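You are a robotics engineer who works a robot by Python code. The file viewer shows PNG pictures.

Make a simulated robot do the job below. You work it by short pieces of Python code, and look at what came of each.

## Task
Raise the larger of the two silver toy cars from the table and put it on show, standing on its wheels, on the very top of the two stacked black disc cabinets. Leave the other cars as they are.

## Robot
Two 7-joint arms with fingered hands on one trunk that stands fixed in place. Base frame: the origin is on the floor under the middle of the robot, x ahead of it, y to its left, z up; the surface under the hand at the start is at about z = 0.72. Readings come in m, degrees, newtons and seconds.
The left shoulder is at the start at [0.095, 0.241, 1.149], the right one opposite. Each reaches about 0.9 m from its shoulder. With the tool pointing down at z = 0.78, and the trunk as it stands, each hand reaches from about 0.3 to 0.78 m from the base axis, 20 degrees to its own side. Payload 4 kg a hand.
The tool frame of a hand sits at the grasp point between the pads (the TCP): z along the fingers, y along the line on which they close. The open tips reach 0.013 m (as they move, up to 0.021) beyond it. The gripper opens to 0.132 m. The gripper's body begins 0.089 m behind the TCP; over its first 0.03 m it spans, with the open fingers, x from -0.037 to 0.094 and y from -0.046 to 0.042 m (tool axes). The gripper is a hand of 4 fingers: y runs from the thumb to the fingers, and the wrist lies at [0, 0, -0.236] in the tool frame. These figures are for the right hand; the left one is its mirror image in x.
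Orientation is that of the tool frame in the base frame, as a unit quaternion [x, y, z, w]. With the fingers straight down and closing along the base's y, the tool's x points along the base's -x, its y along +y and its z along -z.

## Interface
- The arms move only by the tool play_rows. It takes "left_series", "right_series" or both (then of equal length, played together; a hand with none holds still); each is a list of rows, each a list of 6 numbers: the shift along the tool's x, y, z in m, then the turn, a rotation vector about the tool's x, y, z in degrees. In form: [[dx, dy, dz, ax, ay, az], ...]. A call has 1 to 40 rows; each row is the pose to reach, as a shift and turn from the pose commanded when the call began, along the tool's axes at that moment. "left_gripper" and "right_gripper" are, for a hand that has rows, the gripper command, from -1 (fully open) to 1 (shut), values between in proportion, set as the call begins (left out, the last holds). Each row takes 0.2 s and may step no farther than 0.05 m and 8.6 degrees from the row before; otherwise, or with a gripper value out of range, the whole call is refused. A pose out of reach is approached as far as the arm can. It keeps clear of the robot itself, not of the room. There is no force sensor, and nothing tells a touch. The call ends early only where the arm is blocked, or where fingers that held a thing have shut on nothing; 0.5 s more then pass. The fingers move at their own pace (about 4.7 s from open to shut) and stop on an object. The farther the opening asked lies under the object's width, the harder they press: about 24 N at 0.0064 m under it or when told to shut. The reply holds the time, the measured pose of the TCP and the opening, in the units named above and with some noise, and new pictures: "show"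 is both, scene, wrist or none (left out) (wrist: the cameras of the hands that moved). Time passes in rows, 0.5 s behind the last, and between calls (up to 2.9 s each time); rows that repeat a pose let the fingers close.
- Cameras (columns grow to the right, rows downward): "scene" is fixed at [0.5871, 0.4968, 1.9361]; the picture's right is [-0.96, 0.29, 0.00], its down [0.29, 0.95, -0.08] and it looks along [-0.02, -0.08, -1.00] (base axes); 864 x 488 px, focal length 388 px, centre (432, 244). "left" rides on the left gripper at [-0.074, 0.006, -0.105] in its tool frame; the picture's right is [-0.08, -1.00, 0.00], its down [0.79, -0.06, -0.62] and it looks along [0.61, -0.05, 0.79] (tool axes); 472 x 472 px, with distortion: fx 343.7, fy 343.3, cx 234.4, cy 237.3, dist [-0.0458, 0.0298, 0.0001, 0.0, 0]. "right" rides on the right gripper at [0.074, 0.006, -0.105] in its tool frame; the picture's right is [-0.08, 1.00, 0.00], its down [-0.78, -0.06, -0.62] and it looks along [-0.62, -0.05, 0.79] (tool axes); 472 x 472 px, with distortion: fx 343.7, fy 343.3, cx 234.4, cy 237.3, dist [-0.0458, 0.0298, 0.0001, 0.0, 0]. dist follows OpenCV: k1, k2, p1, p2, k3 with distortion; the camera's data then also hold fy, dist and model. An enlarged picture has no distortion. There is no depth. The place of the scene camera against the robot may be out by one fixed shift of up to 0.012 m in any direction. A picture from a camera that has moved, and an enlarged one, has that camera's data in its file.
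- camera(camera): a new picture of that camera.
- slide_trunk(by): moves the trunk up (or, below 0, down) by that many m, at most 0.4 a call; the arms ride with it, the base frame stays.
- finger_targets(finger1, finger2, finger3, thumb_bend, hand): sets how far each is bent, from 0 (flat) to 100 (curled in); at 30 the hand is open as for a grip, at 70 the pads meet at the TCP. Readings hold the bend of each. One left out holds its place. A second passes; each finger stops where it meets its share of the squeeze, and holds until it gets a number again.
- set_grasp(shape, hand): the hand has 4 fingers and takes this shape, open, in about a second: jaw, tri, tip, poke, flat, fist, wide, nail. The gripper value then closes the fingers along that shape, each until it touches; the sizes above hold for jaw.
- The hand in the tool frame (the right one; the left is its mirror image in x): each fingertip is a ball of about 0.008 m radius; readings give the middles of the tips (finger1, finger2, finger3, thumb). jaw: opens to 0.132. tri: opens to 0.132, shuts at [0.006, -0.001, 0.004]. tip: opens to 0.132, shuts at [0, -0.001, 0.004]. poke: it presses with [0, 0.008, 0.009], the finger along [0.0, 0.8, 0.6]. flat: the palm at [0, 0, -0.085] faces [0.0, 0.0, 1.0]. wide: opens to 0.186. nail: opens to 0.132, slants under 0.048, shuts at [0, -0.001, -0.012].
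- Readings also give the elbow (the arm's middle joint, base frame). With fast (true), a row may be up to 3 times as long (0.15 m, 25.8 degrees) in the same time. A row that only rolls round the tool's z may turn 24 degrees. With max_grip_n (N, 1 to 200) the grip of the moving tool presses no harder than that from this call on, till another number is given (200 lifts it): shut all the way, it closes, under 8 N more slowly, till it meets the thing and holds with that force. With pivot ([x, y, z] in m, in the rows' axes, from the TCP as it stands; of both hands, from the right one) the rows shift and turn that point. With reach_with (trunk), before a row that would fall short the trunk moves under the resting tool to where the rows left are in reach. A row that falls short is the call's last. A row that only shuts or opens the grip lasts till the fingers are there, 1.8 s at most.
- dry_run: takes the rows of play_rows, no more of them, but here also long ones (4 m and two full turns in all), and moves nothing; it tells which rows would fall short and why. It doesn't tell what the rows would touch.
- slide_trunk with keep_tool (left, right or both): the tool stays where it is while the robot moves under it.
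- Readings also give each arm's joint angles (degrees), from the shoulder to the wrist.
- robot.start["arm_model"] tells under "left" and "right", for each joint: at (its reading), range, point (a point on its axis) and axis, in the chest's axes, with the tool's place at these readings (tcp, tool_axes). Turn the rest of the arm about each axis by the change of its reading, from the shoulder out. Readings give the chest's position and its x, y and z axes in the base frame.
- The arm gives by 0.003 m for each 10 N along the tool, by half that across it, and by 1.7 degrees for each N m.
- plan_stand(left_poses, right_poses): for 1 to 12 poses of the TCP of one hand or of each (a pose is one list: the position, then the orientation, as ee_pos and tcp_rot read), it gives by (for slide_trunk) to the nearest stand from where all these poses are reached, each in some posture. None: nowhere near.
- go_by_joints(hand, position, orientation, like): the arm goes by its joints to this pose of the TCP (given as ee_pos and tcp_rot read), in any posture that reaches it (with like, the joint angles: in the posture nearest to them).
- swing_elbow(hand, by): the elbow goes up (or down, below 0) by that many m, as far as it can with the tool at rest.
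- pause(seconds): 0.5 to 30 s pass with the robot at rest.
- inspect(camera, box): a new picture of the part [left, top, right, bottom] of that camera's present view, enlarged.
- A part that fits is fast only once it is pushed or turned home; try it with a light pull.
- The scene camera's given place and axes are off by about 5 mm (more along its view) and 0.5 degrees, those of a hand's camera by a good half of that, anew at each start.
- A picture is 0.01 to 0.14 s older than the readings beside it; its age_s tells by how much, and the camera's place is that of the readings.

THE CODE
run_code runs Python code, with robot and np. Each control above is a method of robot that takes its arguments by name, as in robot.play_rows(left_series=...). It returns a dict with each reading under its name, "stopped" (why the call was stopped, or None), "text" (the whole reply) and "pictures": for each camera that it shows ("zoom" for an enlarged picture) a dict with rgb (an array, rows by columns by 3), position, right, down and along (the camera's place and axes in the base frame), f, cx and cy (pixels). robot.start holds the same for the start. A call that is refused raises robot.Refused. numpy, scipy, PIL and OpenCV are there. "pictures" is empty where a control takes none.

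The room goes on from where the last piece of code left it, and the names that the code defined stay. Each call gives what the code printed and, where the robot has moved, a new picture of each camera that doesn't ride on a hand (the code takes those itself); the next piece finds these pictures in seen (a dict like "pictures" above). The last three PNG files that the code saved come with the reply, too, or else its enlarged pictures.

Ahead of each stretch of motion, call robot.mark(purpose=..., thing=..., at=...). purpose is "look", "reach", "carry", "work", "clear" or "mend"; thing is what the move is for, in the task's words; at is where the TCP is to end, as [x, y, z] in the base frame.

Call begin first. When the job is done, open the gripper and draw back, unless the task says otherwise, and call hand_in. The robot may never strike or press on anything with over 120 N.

Request:
begin()

```text
The code runs in /workdir/runs/start0.
time_s: 0.0
left_ee_pos: [0.3931, 0.5013, 1.234]
left_tcp_rot: [-0.001, 1.0, 0.0, -0.001]
left_width: 0.1317
left_shape: jaw
left_bend: [30.0, 30.0, 30.0, 30.0]
left_fingertips: [[-0.0234, 0.0742, 0.0052], [0.0003, 0.0742, 0.0046], [0.023, 0.0742, 0.0058], [0.0007, -0.0766, 0.0045]]
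left_joint angles: [169.6, -6.4, -60.9, 90.1, 20.9, -85.5, 29.4]
left_elbow: [0.2307, 0.2274, 1.4674]
right_ee_pos: [0.4543, 0.0765, 1.2116]
right_tcp_rot: [-0.002, 1.0, 0.001, -0.001]
right_width: 0.1318
right_shape: jaw
right_bend: [30.0, 30.0, 30.0, 30.0]
right_fingertips: [[0.0232, 0.0742, 0.0051], [0.0003, 0.0734, 0.005], [-0.0235, 0.0733, 0.0052], [0.0004, -0.0751, 0.0035]]
right_joint angles: [161.8, -5.4, 57.5, 73.9, -20.7, -86.1, -33.5]
right_elbow: [0.2683, -0.1837, 1.4377]
trunk travel left (down, up): [-0.164, 0.187]
chest position: [0.0745, 0.0011, 1.1534]
chest axes: [[0.985, 0.0004, -0.1727], [-0.0004, 1.0, 0.0], [0.1727, 0.0001, 0.985]]
at 0 s; pictures: scene
```

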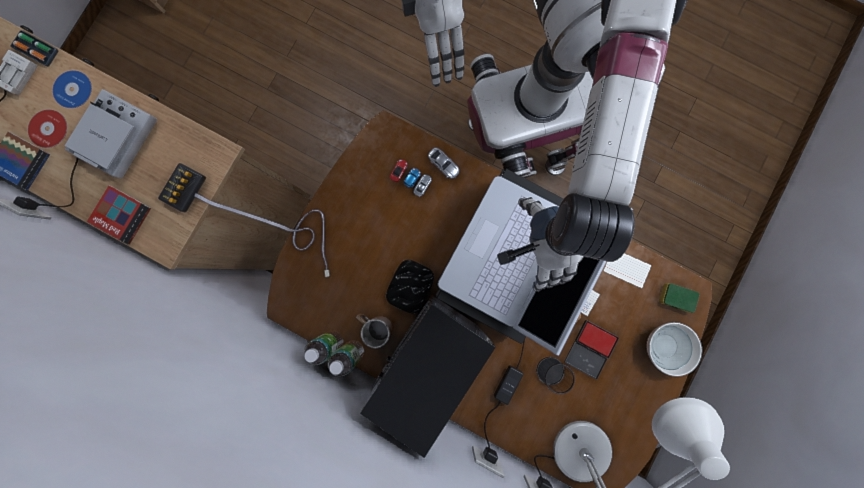

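```python
from PIL import Image
print(robot.start.keys())
print(robot.start['arm_model'])
s=robot.start['pictures']['scene']
print({k:v for k,v in s.items() if k!='rgb'})
def save(p,n): Image.fromarray(p['rgb'].astype(np.uint8)).save(n)
z1=robot.inspect(camera='scene',box=[370,130,480,210])['pictures']['zoom'];save(z1,'z1.png')
print({k:v for k,v in z1.items() if k!='rgb'}, z1['rgb'].shape)
z2=robot.inspect(camera='scene',box=[290,240,560,480])['pictures']['zoom'];save(z2,'z2.png')
l0=robot.camera(camera='left')['pictures']['left'];r0=robot.camera(camera='right')['pictures']['right']
Image.fromarray(np.hstack([l0['rgb'],r0['rgb']])).resize((1888,944)).save('w.png')
```

```text
dict_keys(['stopped', 'text', 'time_s', 'left_ee_pos', 'left_tcp_rot', 'left_width', 'left_shape', 'left_bend', 'left_fingertips', 'left_joint angles', 'left_elbow', 'right_ee_pos', 'right_tcp_rot', 'right_width', 'right_shape', 'right_bend', 'right_fingertips', 'right_joint angles', 'right_elbow', 'trunk travel left (down, up)', 'chest position', 'chest axes', 'pictures', 'arm_model'])
{'left': {'at': [169.6, -6.42, -60.94, 90.06, 20.87, -85.5, 29.39], 'range': [[-66.0, 170.0], [-23.0, 147.0], [-147.0, 147.0], [2.0, 144.0], [-164.0, 164.0], [-115.0, 115.0], [-172.0, 172.0]], 'point': [[0.02, 0.1702, 0.0], [0.02, 0.2412, 0.0], [0.0385, 0.2297, 0.1006], [0.0967, 0.2292, 0.3357], [0.1523, 0.3139, 0.3662], [0.259, 0.5011, 0.3678], [0.2685, 0.5011, 0.3136]], 'axis': [[0.0, -1.0, 0.0], [-0.9836, 0.0, 0.1806], [-0.1795, 0.1118, -0.9774], [-0.8499, 0.4827, 0.2113], [-0.4952, -0.8687, -0.0074], [0.8583, -0.4905, 0.1508], [-0.1731, -0.0001, 0.9849]], 'slides': [False, False, False, False, False, False, False], 'tcp': [0.2999, 0.5011, 0.135], 'tool_axes': [[-0.9849, -0.0003, -0.1731], [-0.0003, 1.0, 0.0001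], [0.1731, 0.0001, -0.9849]]}, 'right': {'at': [161.76, -5.39, 57.45, 73.87, -20.75, -86.08, -33.52], 'range': [[-66.0, 170.0], [-23.0, 147.0], [-147.0, 147.0], [2.0, 144.0], [-164.0, 164.0], [-115.0, 115.0], [-172.0, 172.0]], 'point': [[0.02, -0.1702, 0.0], [0.02, -0.2412, 0.0], [0.0521, -0.2315, 0.0974], [0.1417, -0.1834, 0.3171], [0.2029, -0.1034, 0.3497], [0.3221, 0.0759, 0.3559], [0.3316, 0.0759, 0.3018]], 'axis': [[0.0, -1.0, 0.0], [0.9498, 0.0, -0.313], [0.3116, 0.0939, 0.9456], [-0.8164, 0.5356, 0.2159], [0.5536, 0.8323, 0.0288], [0.8217, -0.5515, 0.1439], [0.1732, 0.0011, -0.9849]], 'slides': [False, False, False, False, False, False, False], 'tcp': [0.3631, 0.0761, 0.1231], 'tool_axes': [[-0.9849, -0.0008, -0.1732], [-0.001, 1.0, 0.0009], [0.1732, 0.0011, -0.9849]]}}
{'position': array([0.5871, 0.4968, 1.9361]), 'right': array([-0.9557,  0.2945,  0.    ]), 'down': array([ 0.2936,  0.9526, -0.0799]), 'along': array([-0.0235, -0.0764, -0.9968]), 'f': 387.7, 'cx': 432.0, 'cy': 244.0, 'age_s': 0.083}
{'position': array([0.5871, 0.4968, 1.9361]), 'right': array([-0.9557,  0.2945,  0.    ]), 'down': array([ 0.2936,  0.9526, -0.0799]), 'along': array([-0.0235, -0.0764, -0.9968]), 'f': 2364.9, 'cx': 474.7, 'cy': 695.4, 'age_s': 0.083} (488, 864, 3)
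at 0 s; pictures: z1.png, z2.png, w.png
```

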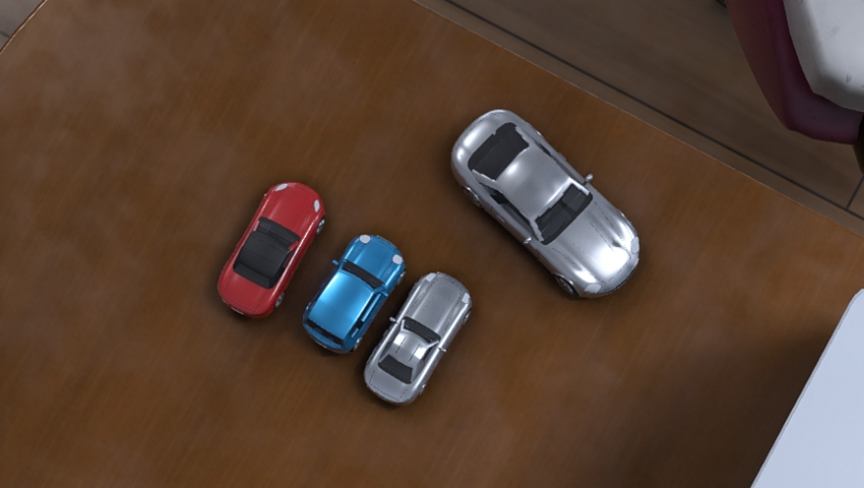

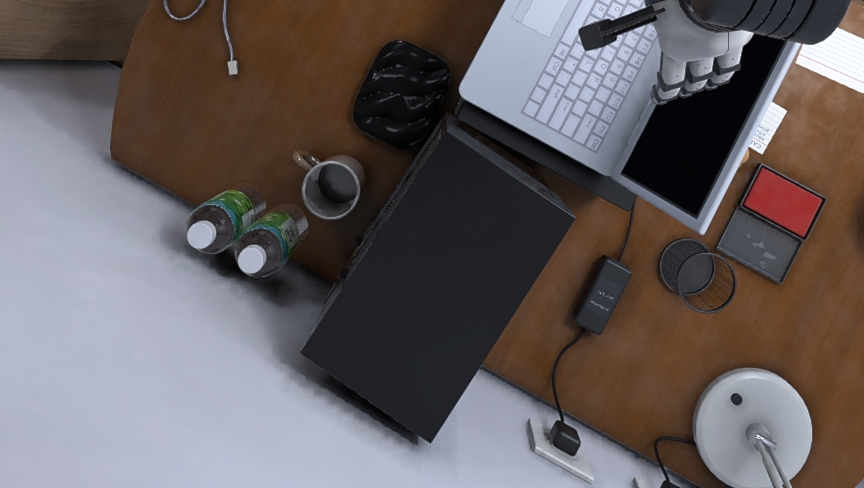

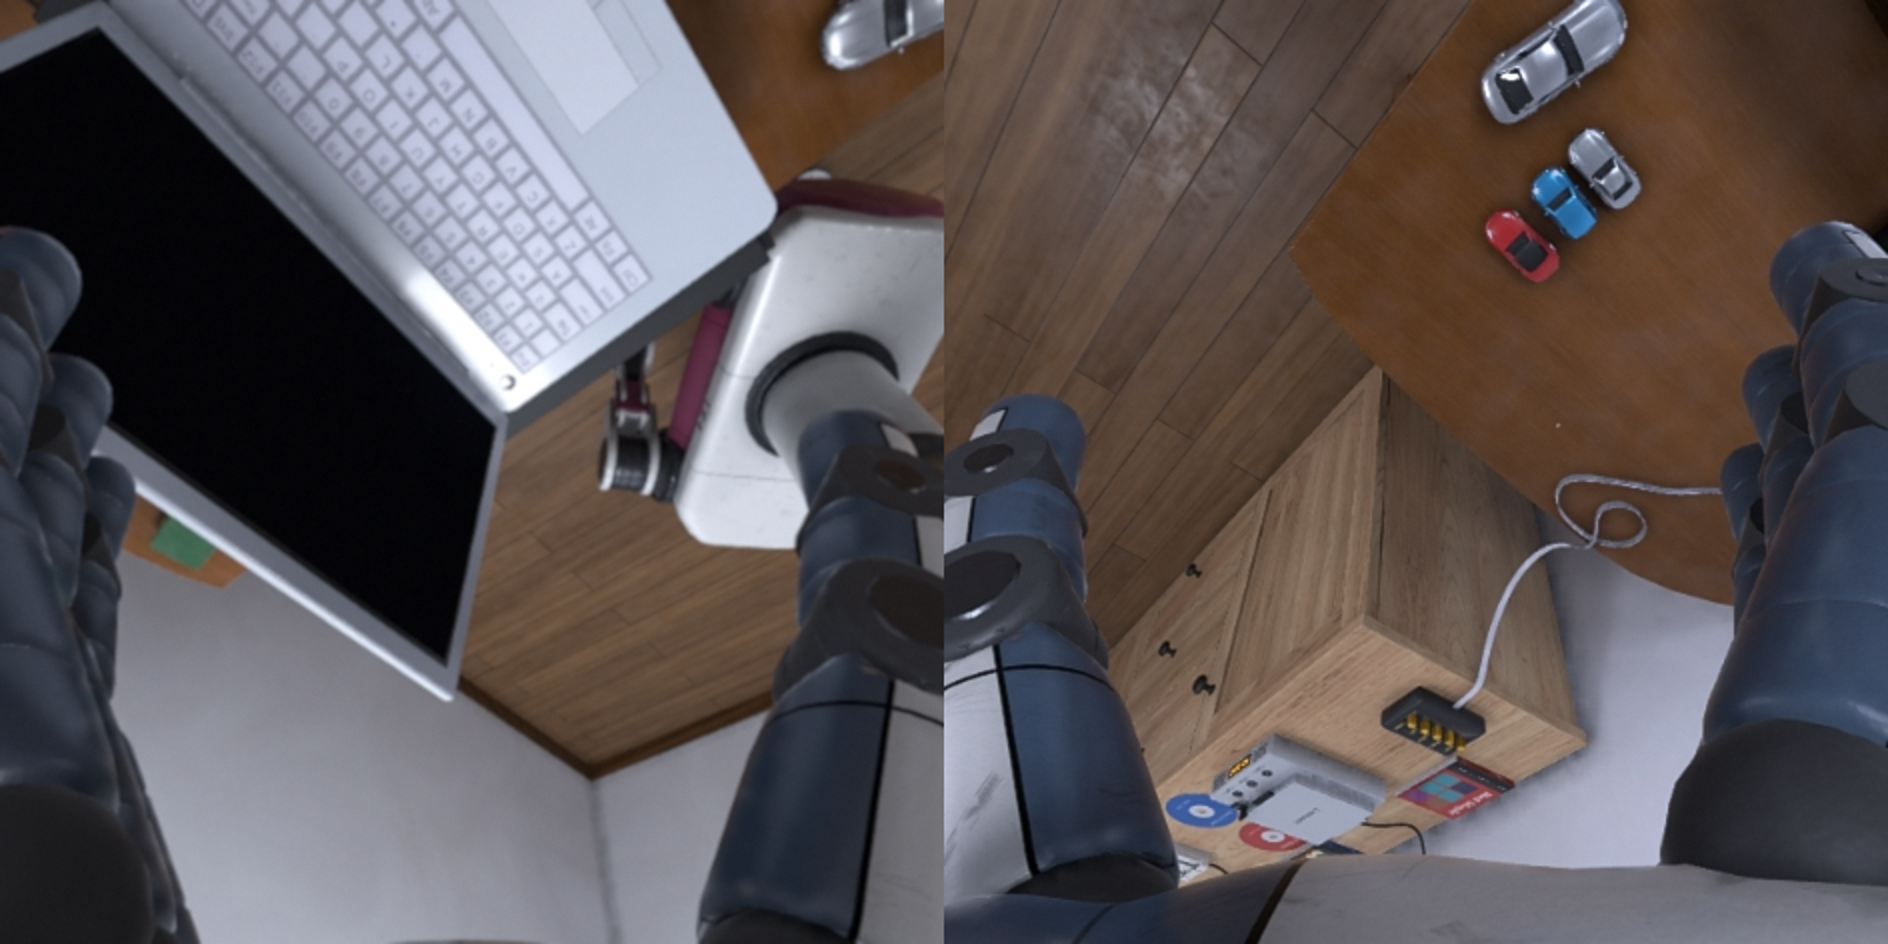

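```python
def gam(p,n,g=0.5,sc=1):
    a=(255*(p['rgb']/255.)**g).astype(np.uint8); im=Image.fromarray(a)
    if sc!=1: im=im.resize((int(im.width*sc),int(im.height*sc)),Image.LANCZOS)
    im.save(n)
def meta(p): print({k:v for k,v in p.items() if k!='rgb'},p['rgb'].shape)
z3=robot.inspect(camera='scene',box=[360,270,510,360])['pictures']['zoom'];gam(z3,'z3.png',0.5,2);meta(z3)
z4=robot.inspect(camera='scene',box=[320,350,480,470])['pictures']['zoom'];gam(z4,'z4.png',0.5,2);meta(z4)
gam(s,'s.png',0.7,2)
meta(l0);meta(r0)
```

```text
{'position': array([0.5871, 0.4968, 1.9361]), 'right': array([-0.9557,  0.2945,  0.    ]), 'down': array([ 0.2936,  0.9526, -0.0799]), 'along': array([-0.0235, -0.0764, -0.9968]), 'f': 2102.1, 'cx': 415.7, 'cy': -141.0, 'age_s': 0.083} (488, 864, 3)
{'position': array([0.5871, 0.4968, 1.9361]), 'right': array([-0.9557,  0.2945,  0.    ]), 'down': array([ 0.2936,  0.9526, -0.0799]), 'along': array([-0.0235, -0.0764, -0.9968]), 'f': 1576.6, 'cx': 562.1, 'cy': -431.1, 'age_s': 0.083} (488, 864, 3)
{'position': array([0.4685, 0.5066, 1.3404]), 'right': array([ 7.760e-02, -9.969e-01, -6.000e-04]), 'down': array([-0.7853, -0.0615,  0.6161]), 'along': array([-0.6143, -0.0474, -0.7877]), 'f': 343.7, 'cx': 234.4, 'cy': 237.3, 'fy': 343.3, 'dist': array([-0.0458,  0.0298,  0.0001,  0.    ,  0.    ]), 'model': 'radial', 'age_s': 0.044} (472, 472, 3)
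{'position': array([0.3792, 0.0825, 1.3153]), 'right': array([7.540e-02, 9.972e-01, 9.000e-04]), 'down': array([ 0.785 , -0.0599,  0.6167]), 'along': array([ 0.615 , -0.0459, -0.7872]), 'f': 343.7, 'cx': 234.4, 'cy': 237.3, 'fy': 343.3, 'dist': array([-0.0458,  0.0298,  0.0001,  0.    ,  0.    ]), 'model': 'radial', 'age_s': 0.043} (472, 472, 3)
at 0 s; pictures: z3.png, z4.png, s.png
```

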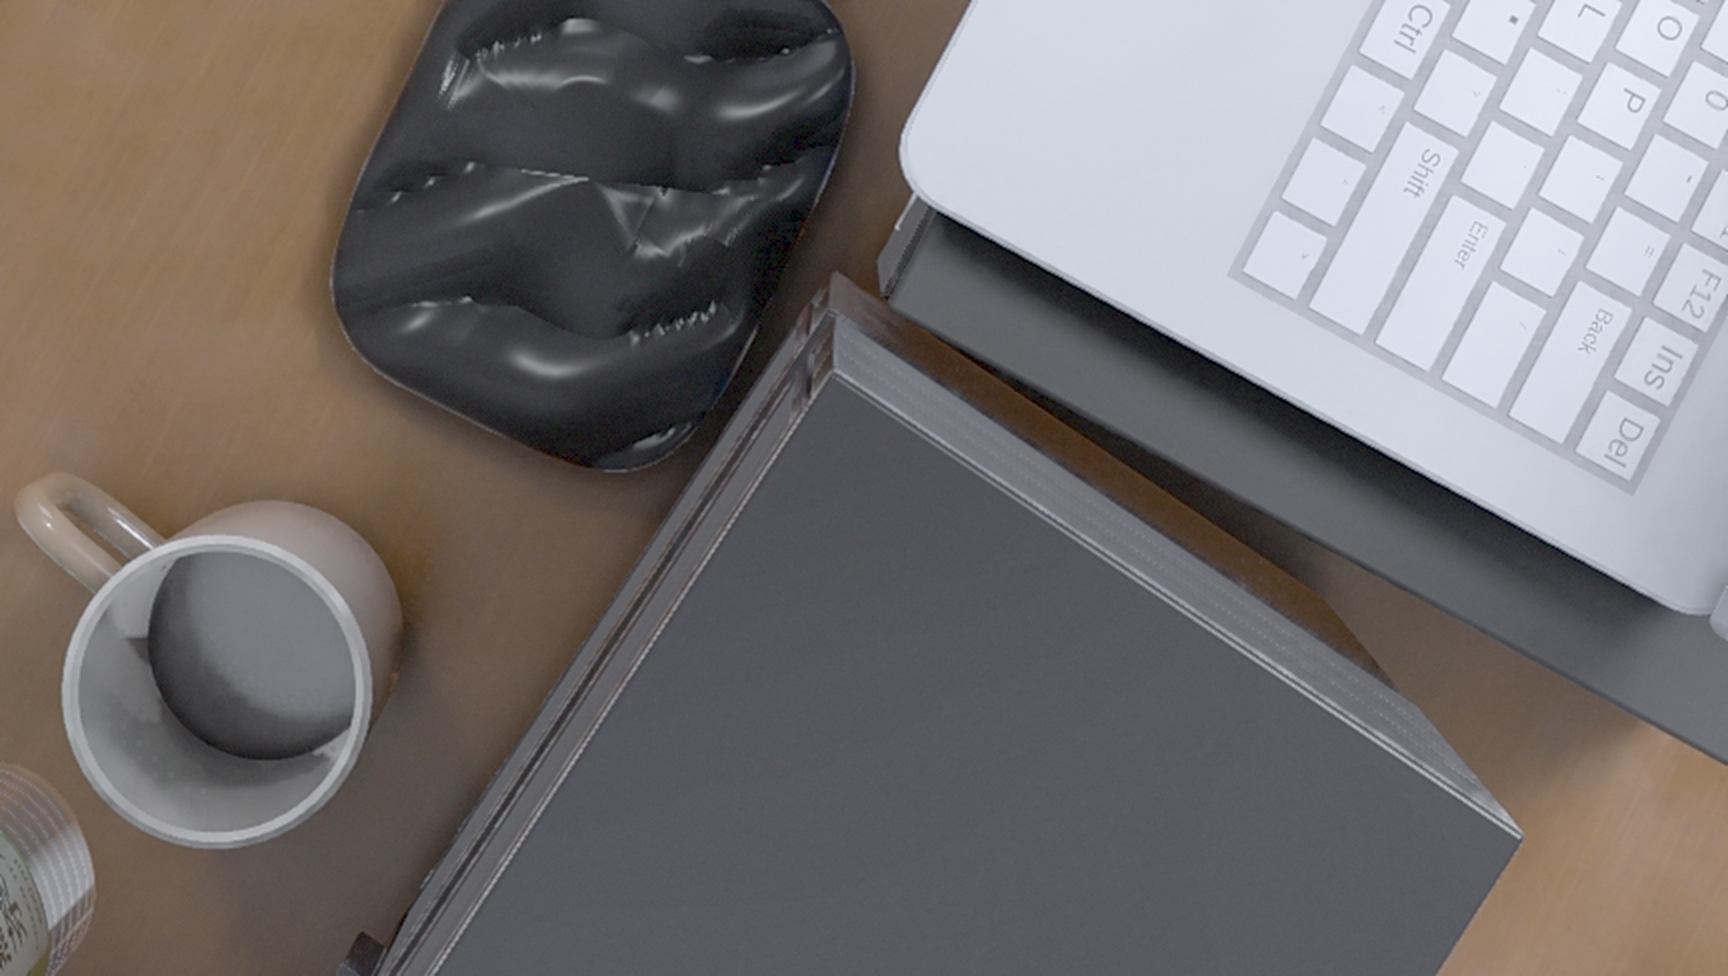

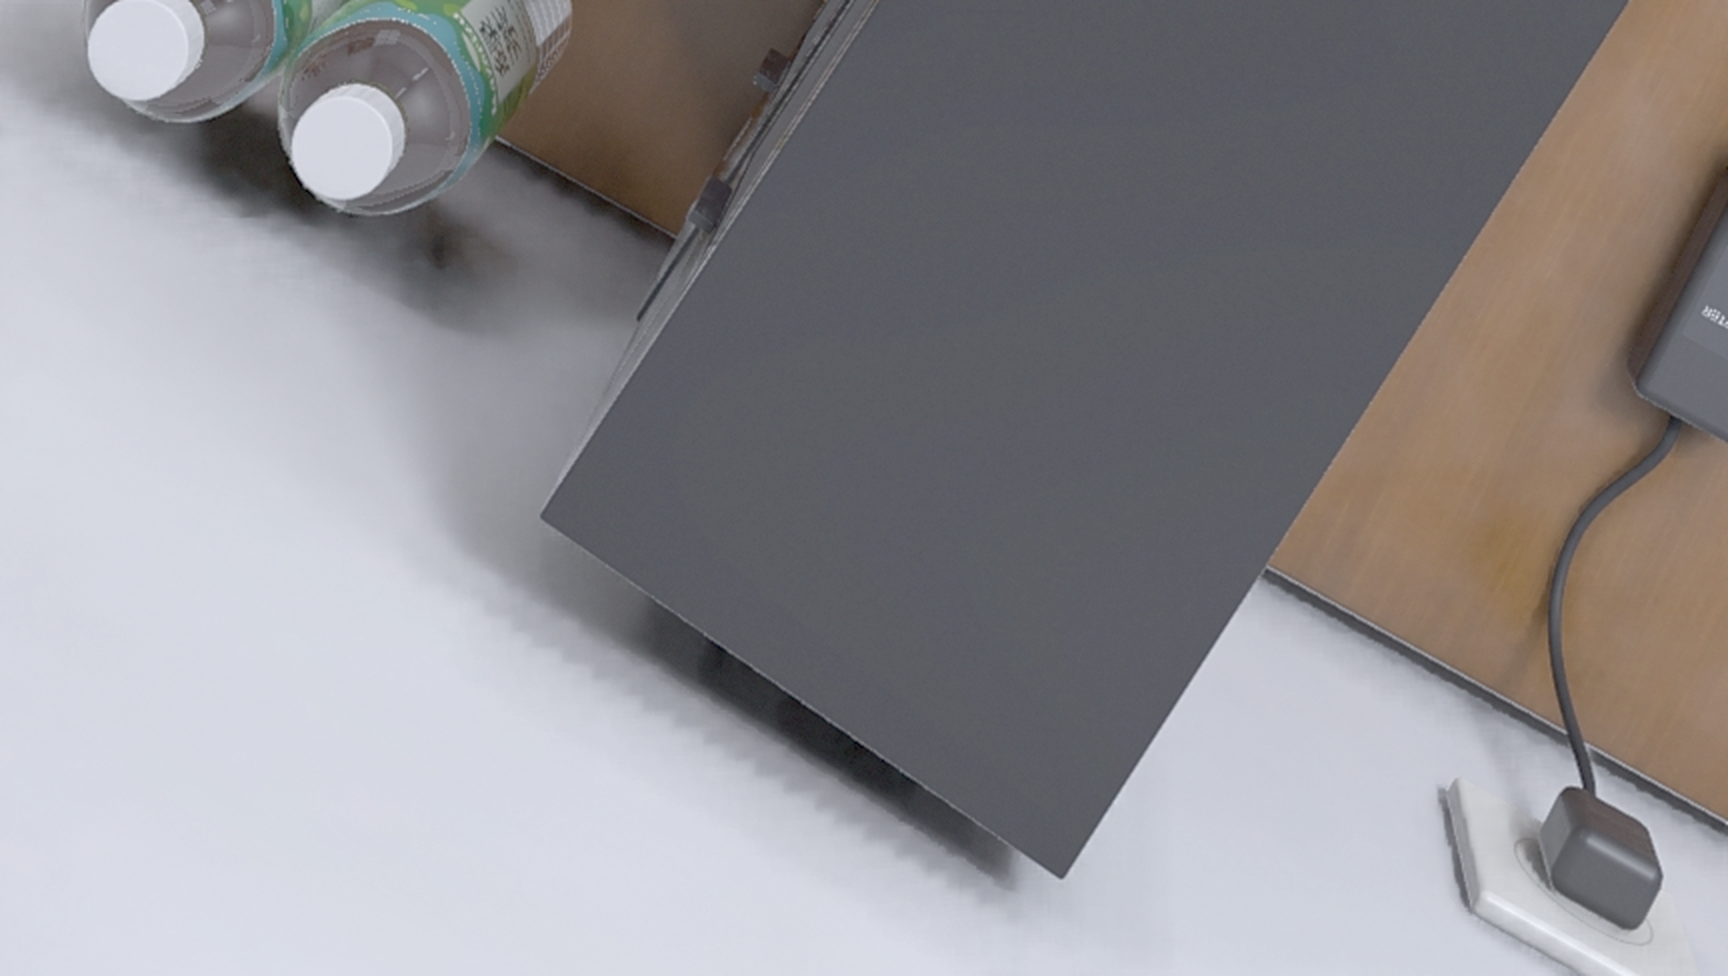

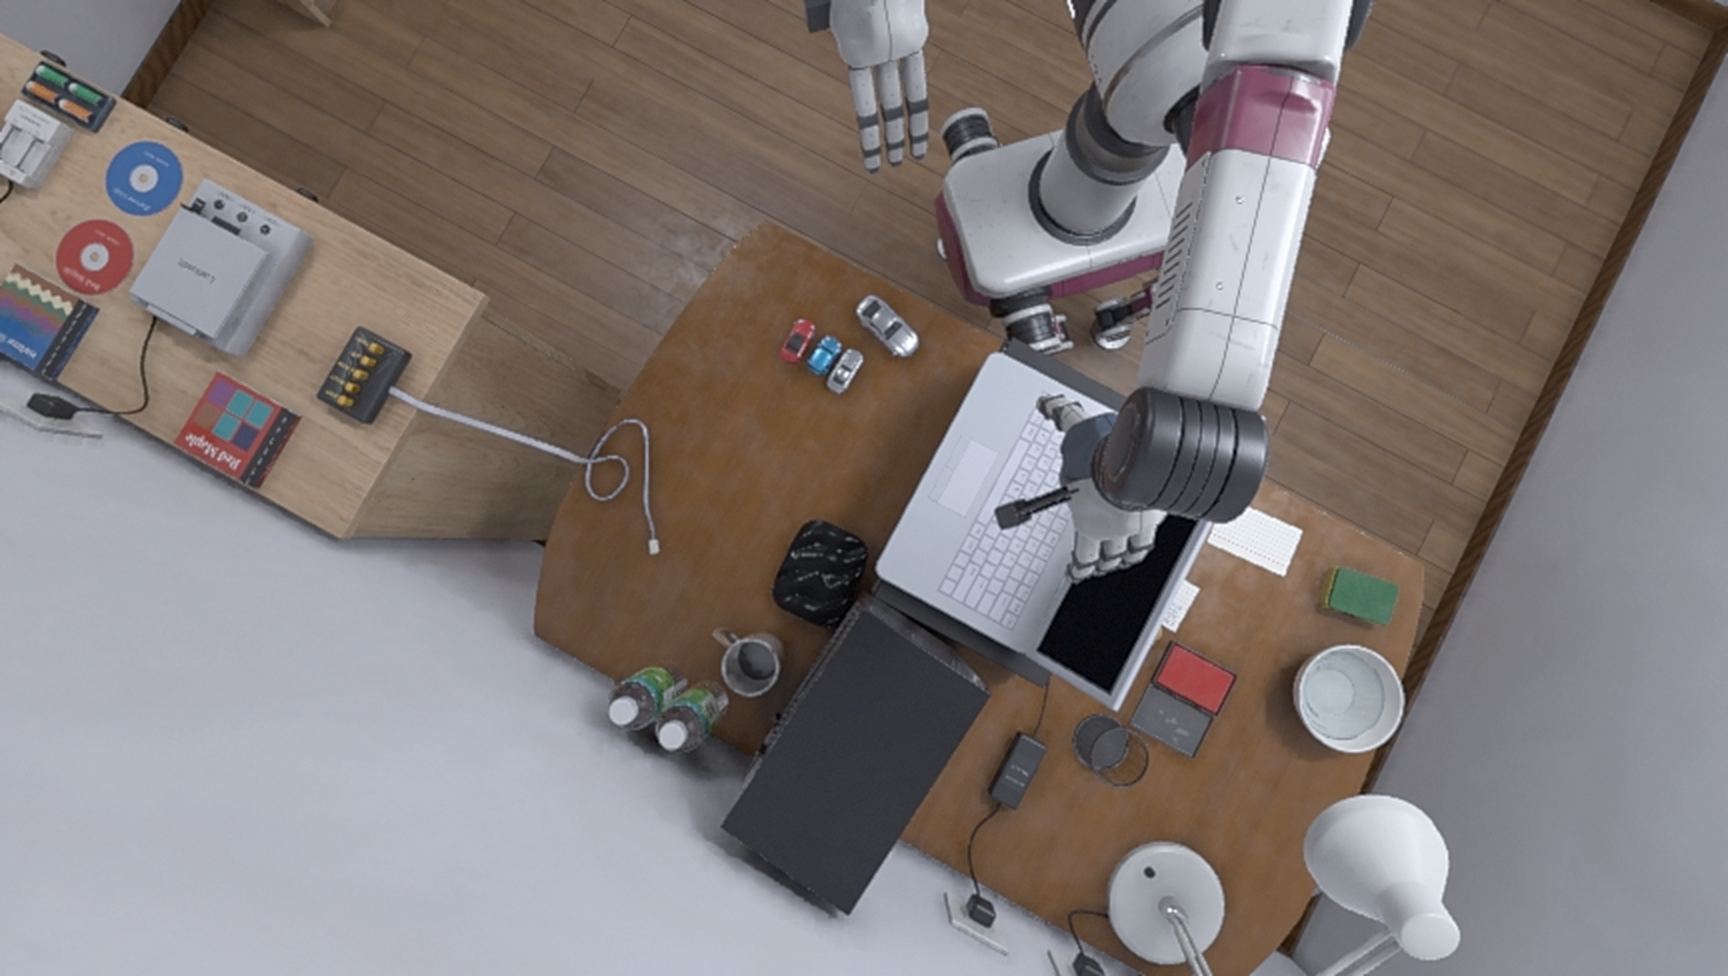

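```python
import cv2
from scipy.spatial.transform import Rotation as R, Slerp
np.set_printoptions(precision=4,suppress=True)
def ray(p,u,v):
    x=(u-p['cx'])/p['f'];y=(v-p['cy'])/p.get('fy',p['f'])
    if p.get('dist') is not None:
        K=np.array([[p['f'],0,p['cx']],[0,p['fy'],p['cy']],[0,0,1]])
        x,y=cv2.undistortPoints(np.array([[[u,v]]],float),K,np.array(p['dist'],float))[0,0]
    d=np.array(p['along'])+x*np.array(p['right'])+y*np.array(p['down'])
    return np.array(p['position']),d/np.linalg.norm(d)
def onz(p,u,v,z):
    o,d=ray(p,u,v);return o+d*(z-o[2])/d[2]
def tri(*obs):
    A=np.zeros((3,3));b=np.zeros(3);rs=[ray(*o) for o in obs]
    for o,d in rs:
        M=np.eye(3)-np.outer(d,d);A+=M;b+=M@o
    X=np.linalg.solve(A,b)
    return X,[round(float(np.linalg.norm(np.cross(X-o,d))),4) for o,d in rs]
def proj(p,X):
    r=np.array(X)-p['position'];z=r@p['along'];x=r@p['right']/z;y=r@p['down']/z
    if p.get('dist') is not None:
        k=p['dist'];r2=x*x+y*y;f=1+k[0]*r2+k[1]*r2*r2;x*=f;y*=f
    return np.array([p['cx']+p['f']*x,p['cy']+p.get('fy',p['f'])*y])
b=onz(z3,417,136,0.72);print('bottom',b)
for z in [0.9,0.95,1.0,1.03,1.05,1.1]: print(z,onz(z3,417,186.5,z),onz(z3,761,417,z),onz(z4,270.5,258,z),onz(z4,531,439,z))
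print('b2',onz(z3,1325/2,598/2,.72))
print('laptop')
print(tri((l0,776/2,212/2),(s,1000/2,352/2)))
print(tri((l0,585/2,134/2),(s,998/2,452/2)))
print('car')
zr=robot.inspect(camera='right',box=[250,0,370,150])['pictures']['zoom'];gam(zr,'zr.png',0.8,2);meta(zr)
zl=robot.inspect(camera='left',box=[392,0,472,80])['pictures']['zoom'];gam(zl,'zl.png',0.8,2);meta(zl)
zc=robot.inspect(camera='scene',box=[410,140,478,186])['pictures']['zoom'];gam(zc,'zc.png',0.8,2);meta(zc)
```

```text
bottom [0.6047 0.5563 0.72  ]
0.9 [0.6093 0.5709 0.9   ] [0.4827 0.7256 0.9   ] [0.8699 0.7835 0.9   ] [0.7438 0.9383 0.9   ]
0.95 [0.6083 0.5673 0.95  ] [0.4878 0.7146 0.95  ] [0.8562 0.7697 0.95  ] [0.7362 0.917  0.95  ]
1.0 [0.6072 0.5638 1.    ] [0.4928 0.7036 1.    ] [0.8426 0.7558 1.    ] [0.7286 0.8957 1.    ]
1.03 [0.6065 0.5616 1.03  ] [0.4958 0.6969 1.03  ] [0.8344 0.7475 1.03  ] [0.7241 0.8829 1.03  ]
1.05 [0.6061 0.5602 1.05  ] [0.4978 0.6925 1.05  ] [0.8289 0.742  1.05  ] [0.7211 0.8744 1.05  ]
1.1 [0.605  0.5566 1.1   ] [0.5029 0.6815 1.1   ] [0.8153 0.7282 1.1   ] [0.7135 0.8531 1.1   ]
b2 [0.498  0.6859 0.72  ]
laptop
(array([0.3328, 0.2881, 0.8685]), [0.009, 0.009])
(array([0.3692, 0.4207, 0.8417]), [0.005, 0.005])
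car
{'position': array([0.3792, 0.0825, 1.3153]), 'right': array([0.0754, 0.9972, 0.0009]), 'down': array([ 0.785 , -0.0599,  0.6167]), 'along': array([ 0.615 , -0.0459, -0.7872]), 'f': 1052.0, 'cx': 0.8, 'cy': 740.1, 'age_s': 0.043} (472, 472, 3)
{'position': array([0.4685, 0.5066, 1.3404]), 'right': array([ 0.0776, -0.9969, -0.0006]), 'down': array([-0.7853, -0.0615,  0.6161]), 'along': array([-0.6143, -0.0474, -0.7877]), 'f': 1977.4, 'cx': -919.7, 'cy': 1391.3, 'age_s': 0.044} (472, 472, 3)
{'position': array([0.5871, 0.4968, 1.9361]), 'right': array([-0.9557,  0.2945,  0.    ]), 'down': array([ 0.2936,  0.9526, -0.0799]), 'along': array([-0.0235, -0.0764, -0.9968]), 'f': 4112.8, 'cx': 304.7, 'cy': 1103.3, 'age_s': 0.083} (488, 864, 3)
at 0 s; pictures: zr.png, zl.png, zc.png
```

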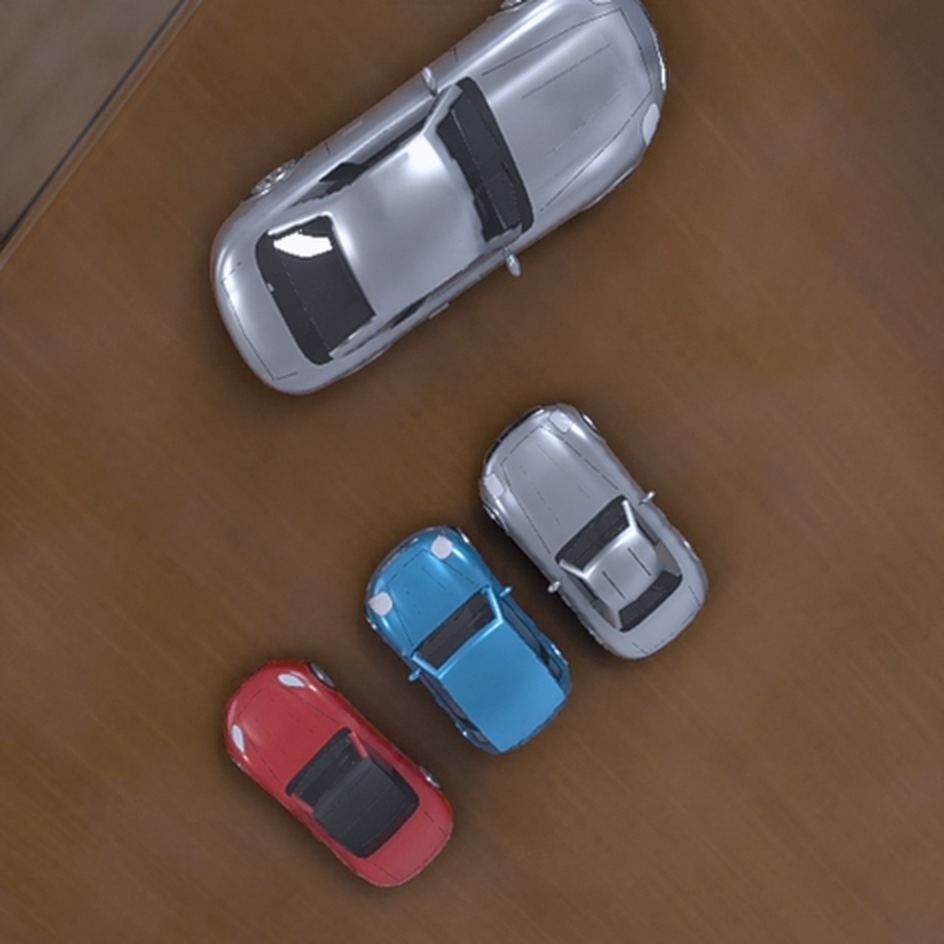

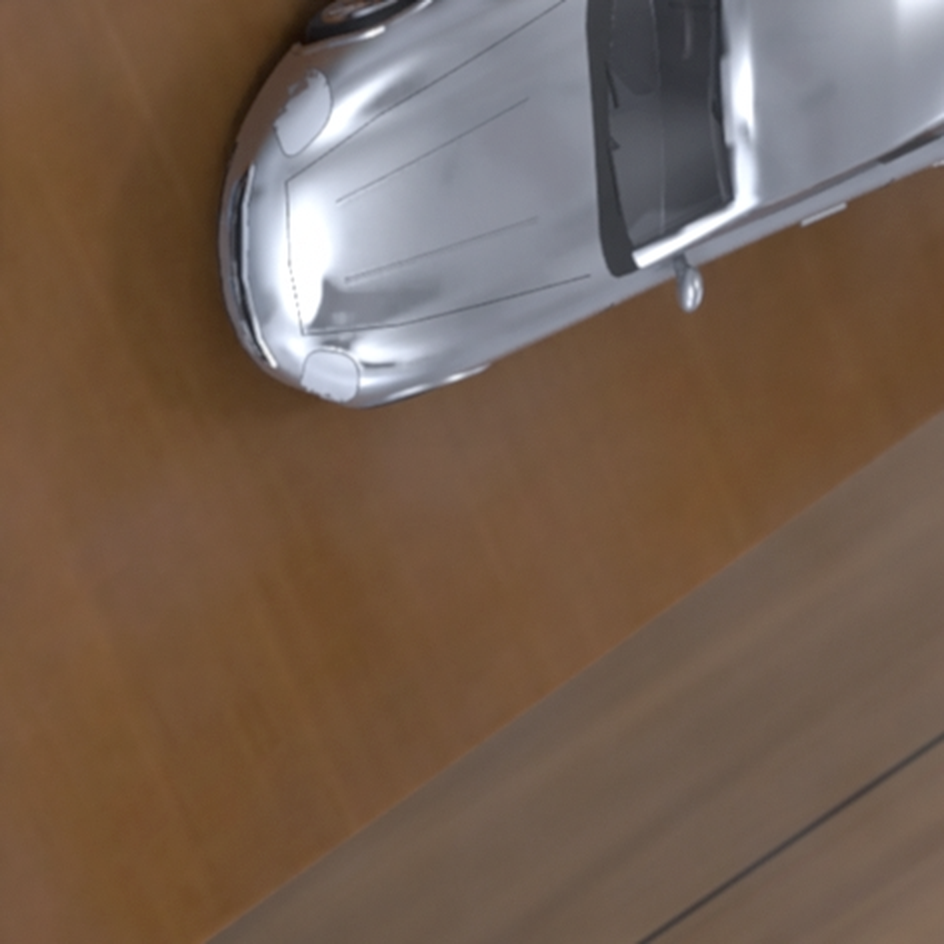

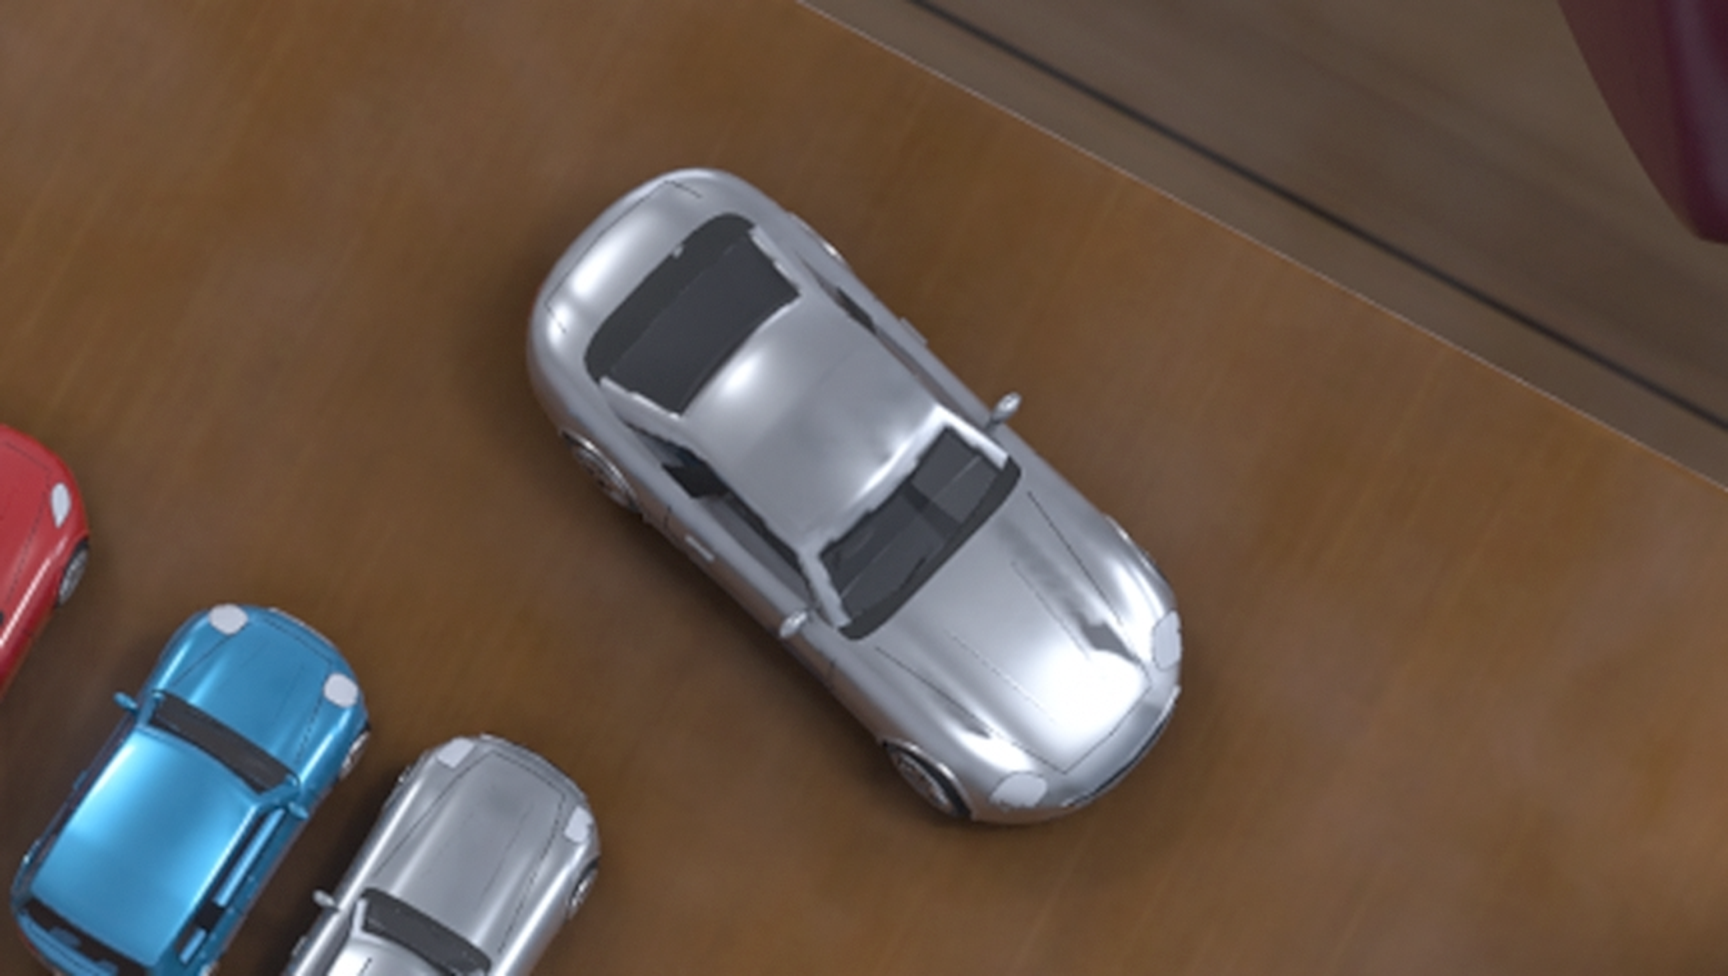

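```python
h=lambda p,u,v:(p,u/2,v/2)
print('mirrorL',tri(h(zr,429,78),h(zl,690,288)),tri(h(zr,429,78),h(zc,1007,405)),tri(h(zr,429,78),h(zl,690,288),h(zc,1007,405)))
print('mirrorR',tri(h(zr,513,264),h(zc,793,626)))
print('lampR',tri(h(zr,649,123),h(zl,303,113)),tri(h(zr,649,123),h(zc,1020,790)))
print('lampL',tri(h(zl,330,374),h(zc,1166,640)))
print('windshield corner L',tri(h(zr,467,79),h(zl,616,273)),tri(h(zr,467,79),h(zc,1019,470)))
print('windshield top L',tri(h(zr,435,129),h(zl,733,200)),tri(h(zr,435,129),h(zc,946,428)))
print('rear window',tri(h(zr,374,315),h(zc,680,413)),tri(h(zr,330,215),h(zc,800,295)))
for n,uv in dict(rear=(232,325),front=(660,40),mL=(429,78),mR=(513,264),hL=(352,124),hR=(438,312),smallnose=(520,418),smallc=(560,405),bluenose=(440,527)).items(): print(n,onz(zr,uv[0]/2,uv[1]/2,0.738))
for n,uv in dict(rear=(595,222),front=(1130,768),mL=(1007,405),mR=(793,626),hL=(912,332),hR=(700,548),smallnose=(535,752),smallc=(590,800),bluenose=(350,670)).items(): print(n,onz(zc,uv[0]/2,uv[1]/2,0.738))
print('laptop')
for uv in [(1000,352),(877,570),(1030,655)]: print(onz(s,uv[0]/2,uv[1]/2,0.86))
for z in [1.0,1.05,1.1]: print(onz(s,1118/2,708/2,z),onz(l0,452/2,700/2,z))
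for z in [.84,.87,.9]: print(onz(s,1030/2,655/2,z),onz(l0,510/2,412/2,z))
```

```text
mirrorL (array([0.4319, 0.1768, 0.7393]), [0.0012, 0.0012]) (array([0.4277, 0.1729, 0.7662]), [0.0007, 0.0007]) (array([0.4293, 0.1743, 0.7459]), [0.0018, 0.0065, 0.008])
mirrorR (array([0.466 , 0.1943, 0.7622]), [0.0, 0.0])
lampR (array([0.4457, 0.2302, 0.7301]), [0.0014, 0.0014]) (array([0.4412, 0.2249, 0.7533]), [0.0006, 0.0006])
lampL (array([0.4119, 0.2001, 0.7044]), [0.0057, 0.0057])
windshield corner L (array([0.4328, 0.1859, 0.7371]), [0.001, 0.001]) (array([0.4286, 0.1818, 0.7632]), [0.0009, 0.0009])
windshield top L (array([0.4416, 0.178 , 0.7432]), [0.0013, 0.0013]) (array([0.4372, 0.1743, 0.7683]), [0.0005, 0.0005])
rear window (array([0.4729, 0.1616, 0.7698]), [0.0002, 0.0002]) (array([0.4517, 0.1508, 0.7728]), [0.0, 0.0])
rear [0.4778 0.1318 0.738 ]
front [0.4275 0.2292 0.738 ]
mL [0.4308 0.1772 0.738 ]
mR [0.4699 0.1992 0.738 ]
hL [0.4384 0.1599 0.738 ]
hR [0.4788 0.1818 0.738 ]
smallnose [0.5039 0.2034 0.738 ]
smallc [0.5017 0.2131 0.738 ]
bluenose [0.5281 0.1848 0.738 ]
rear [0.4735 0.1208 0.738 ]
front [0.4221 0.2233 0.738 ]
mL [0.4232 0.1655 0.738 ]
mR [0.4635 0.1881 0.738 ]
hL [0.4334 0.1507 0.738 ]
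hR [0.4732 0.1728 0.738 ]
smallnose [0.5057 0.195  0.738 ]
smallc [0.5    0.2043 0.738 ]
bluenose [0.5283 0.1751 0.738 ]
laptop
[0.3214 0.2868 0.86  ]
[0.578  0.5281 0.86  ]
[0.4121 0.7004 0.86  ]
[0.3546 0.7634 1.    ] [-0.0412  0.4814  1.    ]
[0.367  0.7492 1.05  ] [0.0337 0.4851 1.05  ]
[0.3794 0.7349 1.1   ] [0.1085 0.4888 1.1   ]
[0.4089 0.7041 0.84  ] [0.1495 0.4464 0.84  ]
[0.4138 0.6985 0.87  ] [0.1686 0.45   0.87  ]
[0.4186 0.6928 0.9   ] [0.1877 0.4536 0.9   ]
at 0 s; pictures: none, as the robot has not moved
```

```python
def Rtool(yaw_y,tilt=0,roll=0):
    # yaw_y: heading of tool y; tilt about the tool's y (deg; + points the fingers toward tool +x)
    a=np.radians(yaw_y);y=np.array([np.cos(a),np.sin(a),0]);z=np.array([0,0,-1.]);x=np.cross(y,z)
    return R.from_matrix(np.c_[x,y,z])*R.from_rotvec([0,np.radians(tilt),0])*R.from_rotvec([np.radians(roll),0,0])
edge=np.array([0.558,0.627]);ax=np.array([0.775,0.632])
print(Rtool(129,-20).as_matrix())
for t in [0,10,15,20,25,30]:
    out=[]
    for d in [0.02,0.04,0.06,0.08,0.10,0.12,0.14]:
        p=edge+ax*d
        r=robot.plan_stand(left_poses=[[*p,1.115,*Rtool(129,-t).as_quat()]])
        out.append(r.get('by'))
    print(t,out)
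print(r)
```

```text
[[-0.7303 -0.6293  0.2658]
 [-0.5914  0.7771  0.2152]
 [-0.342   0.     -0.9397]]
0 [None, None, None, None, None, None, None]
10 [0.0, -0.1, None, None, None, None, None]
15 [0.0, -0.1, -0.1, None, None, None, None]
20 [0.0, 0.0, -0.1, -0.1, None, None, None]
25 [0.0, 0.0, -0.1, -0.1, -0.1, None, None]
30 [0.0, 0.0, -0.1, -0.1, -0.1, -0.1, None]
{'stopped': None, 'text': 'by: None', 'by': None, 'pictures': {}}
at 0 s; pictures: scene
```

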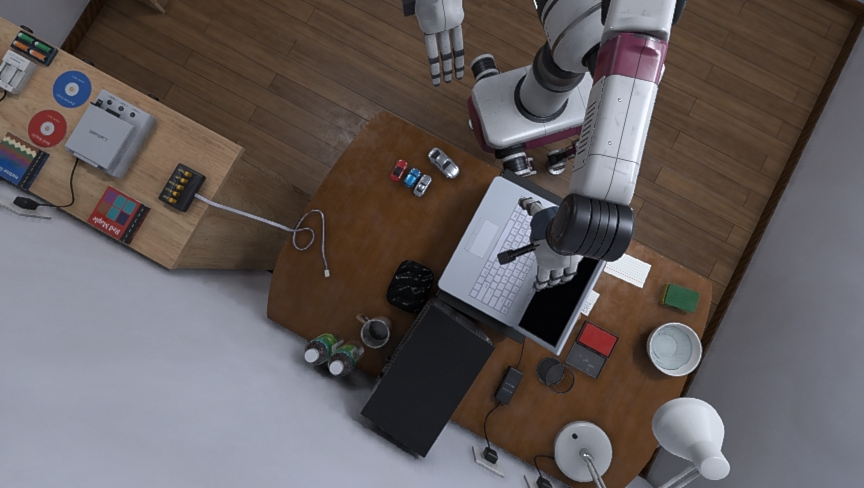

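```python
st=robot.start
M=st['arm_model']['left']
def fk(q,M=M,cp=None,ca=None):
    cp=np.array(st['chest position'] if cp is None else cp);ca=np.array(st['chest axes'] if ca is None else ca).T
    Rm=np.eye(3);t=np.zeros(3);pts=[]
    for i in range(7):
        p=np.array(M['point'][i]);a=np.array(M['axis'][i]);a=a/np.linalg.norm(a)
        pts.append(cp+ca@(Rm@p+t))
        Ri=R.from_rotvec(a*np.radians(q[i]-M['at'][i])).as_matrix()
        t=t+Rm@(p-Ri@p);Rm=Rm@Ri
    return cp+ca@(Rm@np.array(M['tcp'])+t),ca@Rm@np.array(M['tool_axes']).T,np.array(pts)
print(fk(M['at']))
for e in [2,10,15,20,30,40]:
    q=list(M['at']);q[3]=e;P=fk(q)[2];print(e,np.linalg.norm(P[5]-P[1]))
p0=np.array(st['left_ee_pos']);R0=R.from_quat(st['left_tcp_rot'])
def rows(poses,p0,R0):
    return [[*map(float,R0.inv().apply(np.array(p)-p0)),*map(float,np.degrees((R0.inv()*r).as_rotvec()))] for p,r in poses]
for t in [0,15,30]:
    ps=[([*(edge+ax*d),1.115],Rtool(129,-t)) for d in [-0.02,0,0.02,0.04,0.06,0.08,0.1,0.12,0.14]]
    print(t,robot.dry_run(left_series=rows(ps,p0,R0))['text'])
```

```text
(array([0.393 , 0.5023, 1.2346]), array([[-1.    , -0.0007,  0.0004],
       [-0.0007,  1.    ,  0.0001],
       [-0.0004,  0.0002, -1.    ]]), array([[0.0941, 0.1713, 1.1499],
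       [0.0941, 0.2423, 1.1499],
       [0.1297, 0.2308, 1.2458],
       [0.2276, 0.2304, 1.4674],
       [0.2876, 0.3151, 1.4878],
       [0.3929, 0.5023, 1.471 ],
       [0.3929, 0.5023, 1.4159]]))
2 0.66101258538784
10 0.6628466334232194
15 0.6623554672118857
20 0.6606054101177296
30 0.6533443839780702
40 0.6411190383843718
0 left hand would fall short: row 4, 5, 6, 7, 8, 9 (row 4: the arm is stretched; short by 0.012 m and 0.0 degrees; no clear posture reaches the last pose from here; with reach_with the robot looks for a place from which the rows are in reach)
left fingertips at the last pose, as now bent (base frame): [[0.639, 0.787, 1.111], [0.621, 0.772, 1.111], [0.603, 0.758, 1.111], [0.715, 0.656, 1.112]]
15 left hand would fall short: row 7, 8, 9 (row 7: the arm is stretched; short by 0.007 m and 0.0 degrees; no clear posture reaches the last pose from here; it does with the tool turned by [19.0, -23.0, 0.0] degrees about the base axes; with reach_with the robot looks for a place from which the rows are in reach)
left fingertips at the last pose, as now bent (base frame): [[0.64, 0.787, 1.117], [0.622, 0.773, 1.111], [0.605, 0.759, 1.105], [0.716, 0.656, 1.112]]
30 every row is in reach
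left fingertips at the last pose, as now bent (base frame): [[0.639, 0.786, 1.123], [0.623, 0.774, 1.111], [0.608, 0.761, 1.1], [0.717, 0.657, 1.112]]
at 0 s; pictures: scene
```

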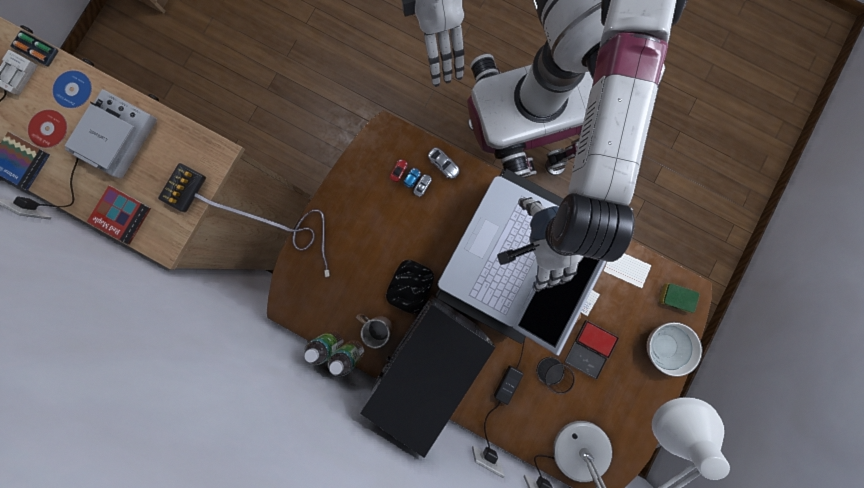

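```python
for t,ds in [(0,[0.035,0.05,0.07,0.09]),(10,[0.08,0.09,0.1,0.12,0.14])]:
    for d in ds:
        print(t,d,robot.dry_run(left_series=rows([([*(edge+ax*d),1.115],Rtool(129,-t))],p0,R0))['text'].split('\n')[0])
for z in [0.6,0.75,0.9,1.115,1.3]:
    print(z,[(x,robot.plan_stand(left_poses=[[x,0.242,z,*Rtool(90).as_quat()]])['by']) for x in [0.6,0.65,0.68,0.7,0.72,0.75,0.78,0.81,0.84,0.87,0.9]])
```

```text
0 0.035 left hand would fall short: row 1 (row 1: the arm is stretched; short by 0.007 m and 1.0 degrees; the last pose is in reach with the trunk moved by -0.05 m; with reach_with the robot looks for a place from which the rows are in reach)
0 0.05 left hand would fall short: row 1 (row 1: the arm is stretched; short by 0.027 m and 4.0 degrees; no clear posture reaches the last pose from here; it does with the tool turned by [30.0, -3.0, 0.0] degrees about the base axes; with reach_with the robot looks for a place from which the rows are in reach)
0 0.07 left hand would fall short: row 1 (row 1: the arm is stretched; short by 0.051 m and 7.0 degrees; no clear posture reaches the last pose from here; it does with the tool turned by [19.0, -23.0, 0.0] degrees about the base axes; with reach_with the robot looks for a place from which the rows are in reach)
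0 0.09 left hand would fall short: row 1 (row 1: the arm is stretched; short by 0.075 m and 9.0 degrees; no clear posture reaches the last pose from here; it does with the tool turned by [19.0, -23.0, 0.0] degrees about the base axes; with reach_with the robot looks for a place from which the rows are in reach)
10 0.08 left hand would fall short: row 1 (row 1: the arm is stretched; short by 0.014 m and 2.0 degrees; the last pose is in reach with the trunk moved by -0.1 m; with reach_with the robot looks for a place from which the rows are in reach)
10 0.09 left hand would fall short: row 1 (row 1: the arm is stretched; short by 0.028 m and 3.0 degrees; no clear posture reaches the last pose from here; it does with the tool turned by [30.0, -3.0, 4.0] degrees about the base axes; with reach_with the robot looks for a place from which the rows are in reach)
10 0.1 left hand would fall short: row 1 (row 1: the arm is stretched; short by 0.042 m and 5.0 degrees; no clear posture reaches the last pose from here; it does with the tool turned by [30.0, -3.0, 4.0] degrees about the base axes; with reach_with the robot looks for a place from which the rows are in reach)
10 0.12 left hand would fall short: row 1 (row 1: the arm is stretched; short by 0.068 m and 8.0 degrees; no clear posture reaches the last pose from here; it does with the tool turned by [19.0, -23.0, 0.0] degrees about the base axes; with reach_with the robot looks for a place from which the rows are in reach)
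10 0.14 left hand would fall short: row 1 (row 1: the arm is stretched; short by 0.095 m and 10.0 degrees; no clear posture reaches the last pose from here; it does with the tool turned by [19.0, -23.0, 0.0] degrees about the base axes; with reach_with the robot looks for a place from which the rows are in reach)
0.6 [(0.6, -0.1), (0.65, -0.1), (0.68, -0.1), (0.7, -0.1), (0.72, -0.1), (0.75, -0.1), (0.78, None), (0.81, None), (0.84, None), (0.87, None), (0.9, None)]
0.75 [(0.6, 0.0), (0.65, -0.1), (0.68, -0.1), (0.7, -0.1), (0.72, -0.1), (0.75, -0.1), (0.78, -0.1), (0.81, None), (0.84, None), (0.87, None), (0.9, None)]
0.9 [(0.6, 0.0), (0.65, -0.1), (0.68, -0.1), (0.7, -0.1), (0.72, -0.1), (0.75, -0.1), (0.78, -0.1), (0.81, None), (0.84, None), (0.87, None), (0.9, None)]
1.115 [(0.6, -0.1), (0.65, -0.1), (0.68, -0.1), (0.7, -0.1), (0.72, None), (0.75, None), (0.78, None), (0.81, None), (0.84, None), (0.87, None), (0.9, None)]
1.3 [(0.6, 0.1), (0.65, None), (0.68, None), (0.7, None), (0.72, None), (0.75, None), (0.78, None), (0.81, None), (0.84, None), (0.87, None), (0.9, None)]
at 0 s; pictures: scene
```

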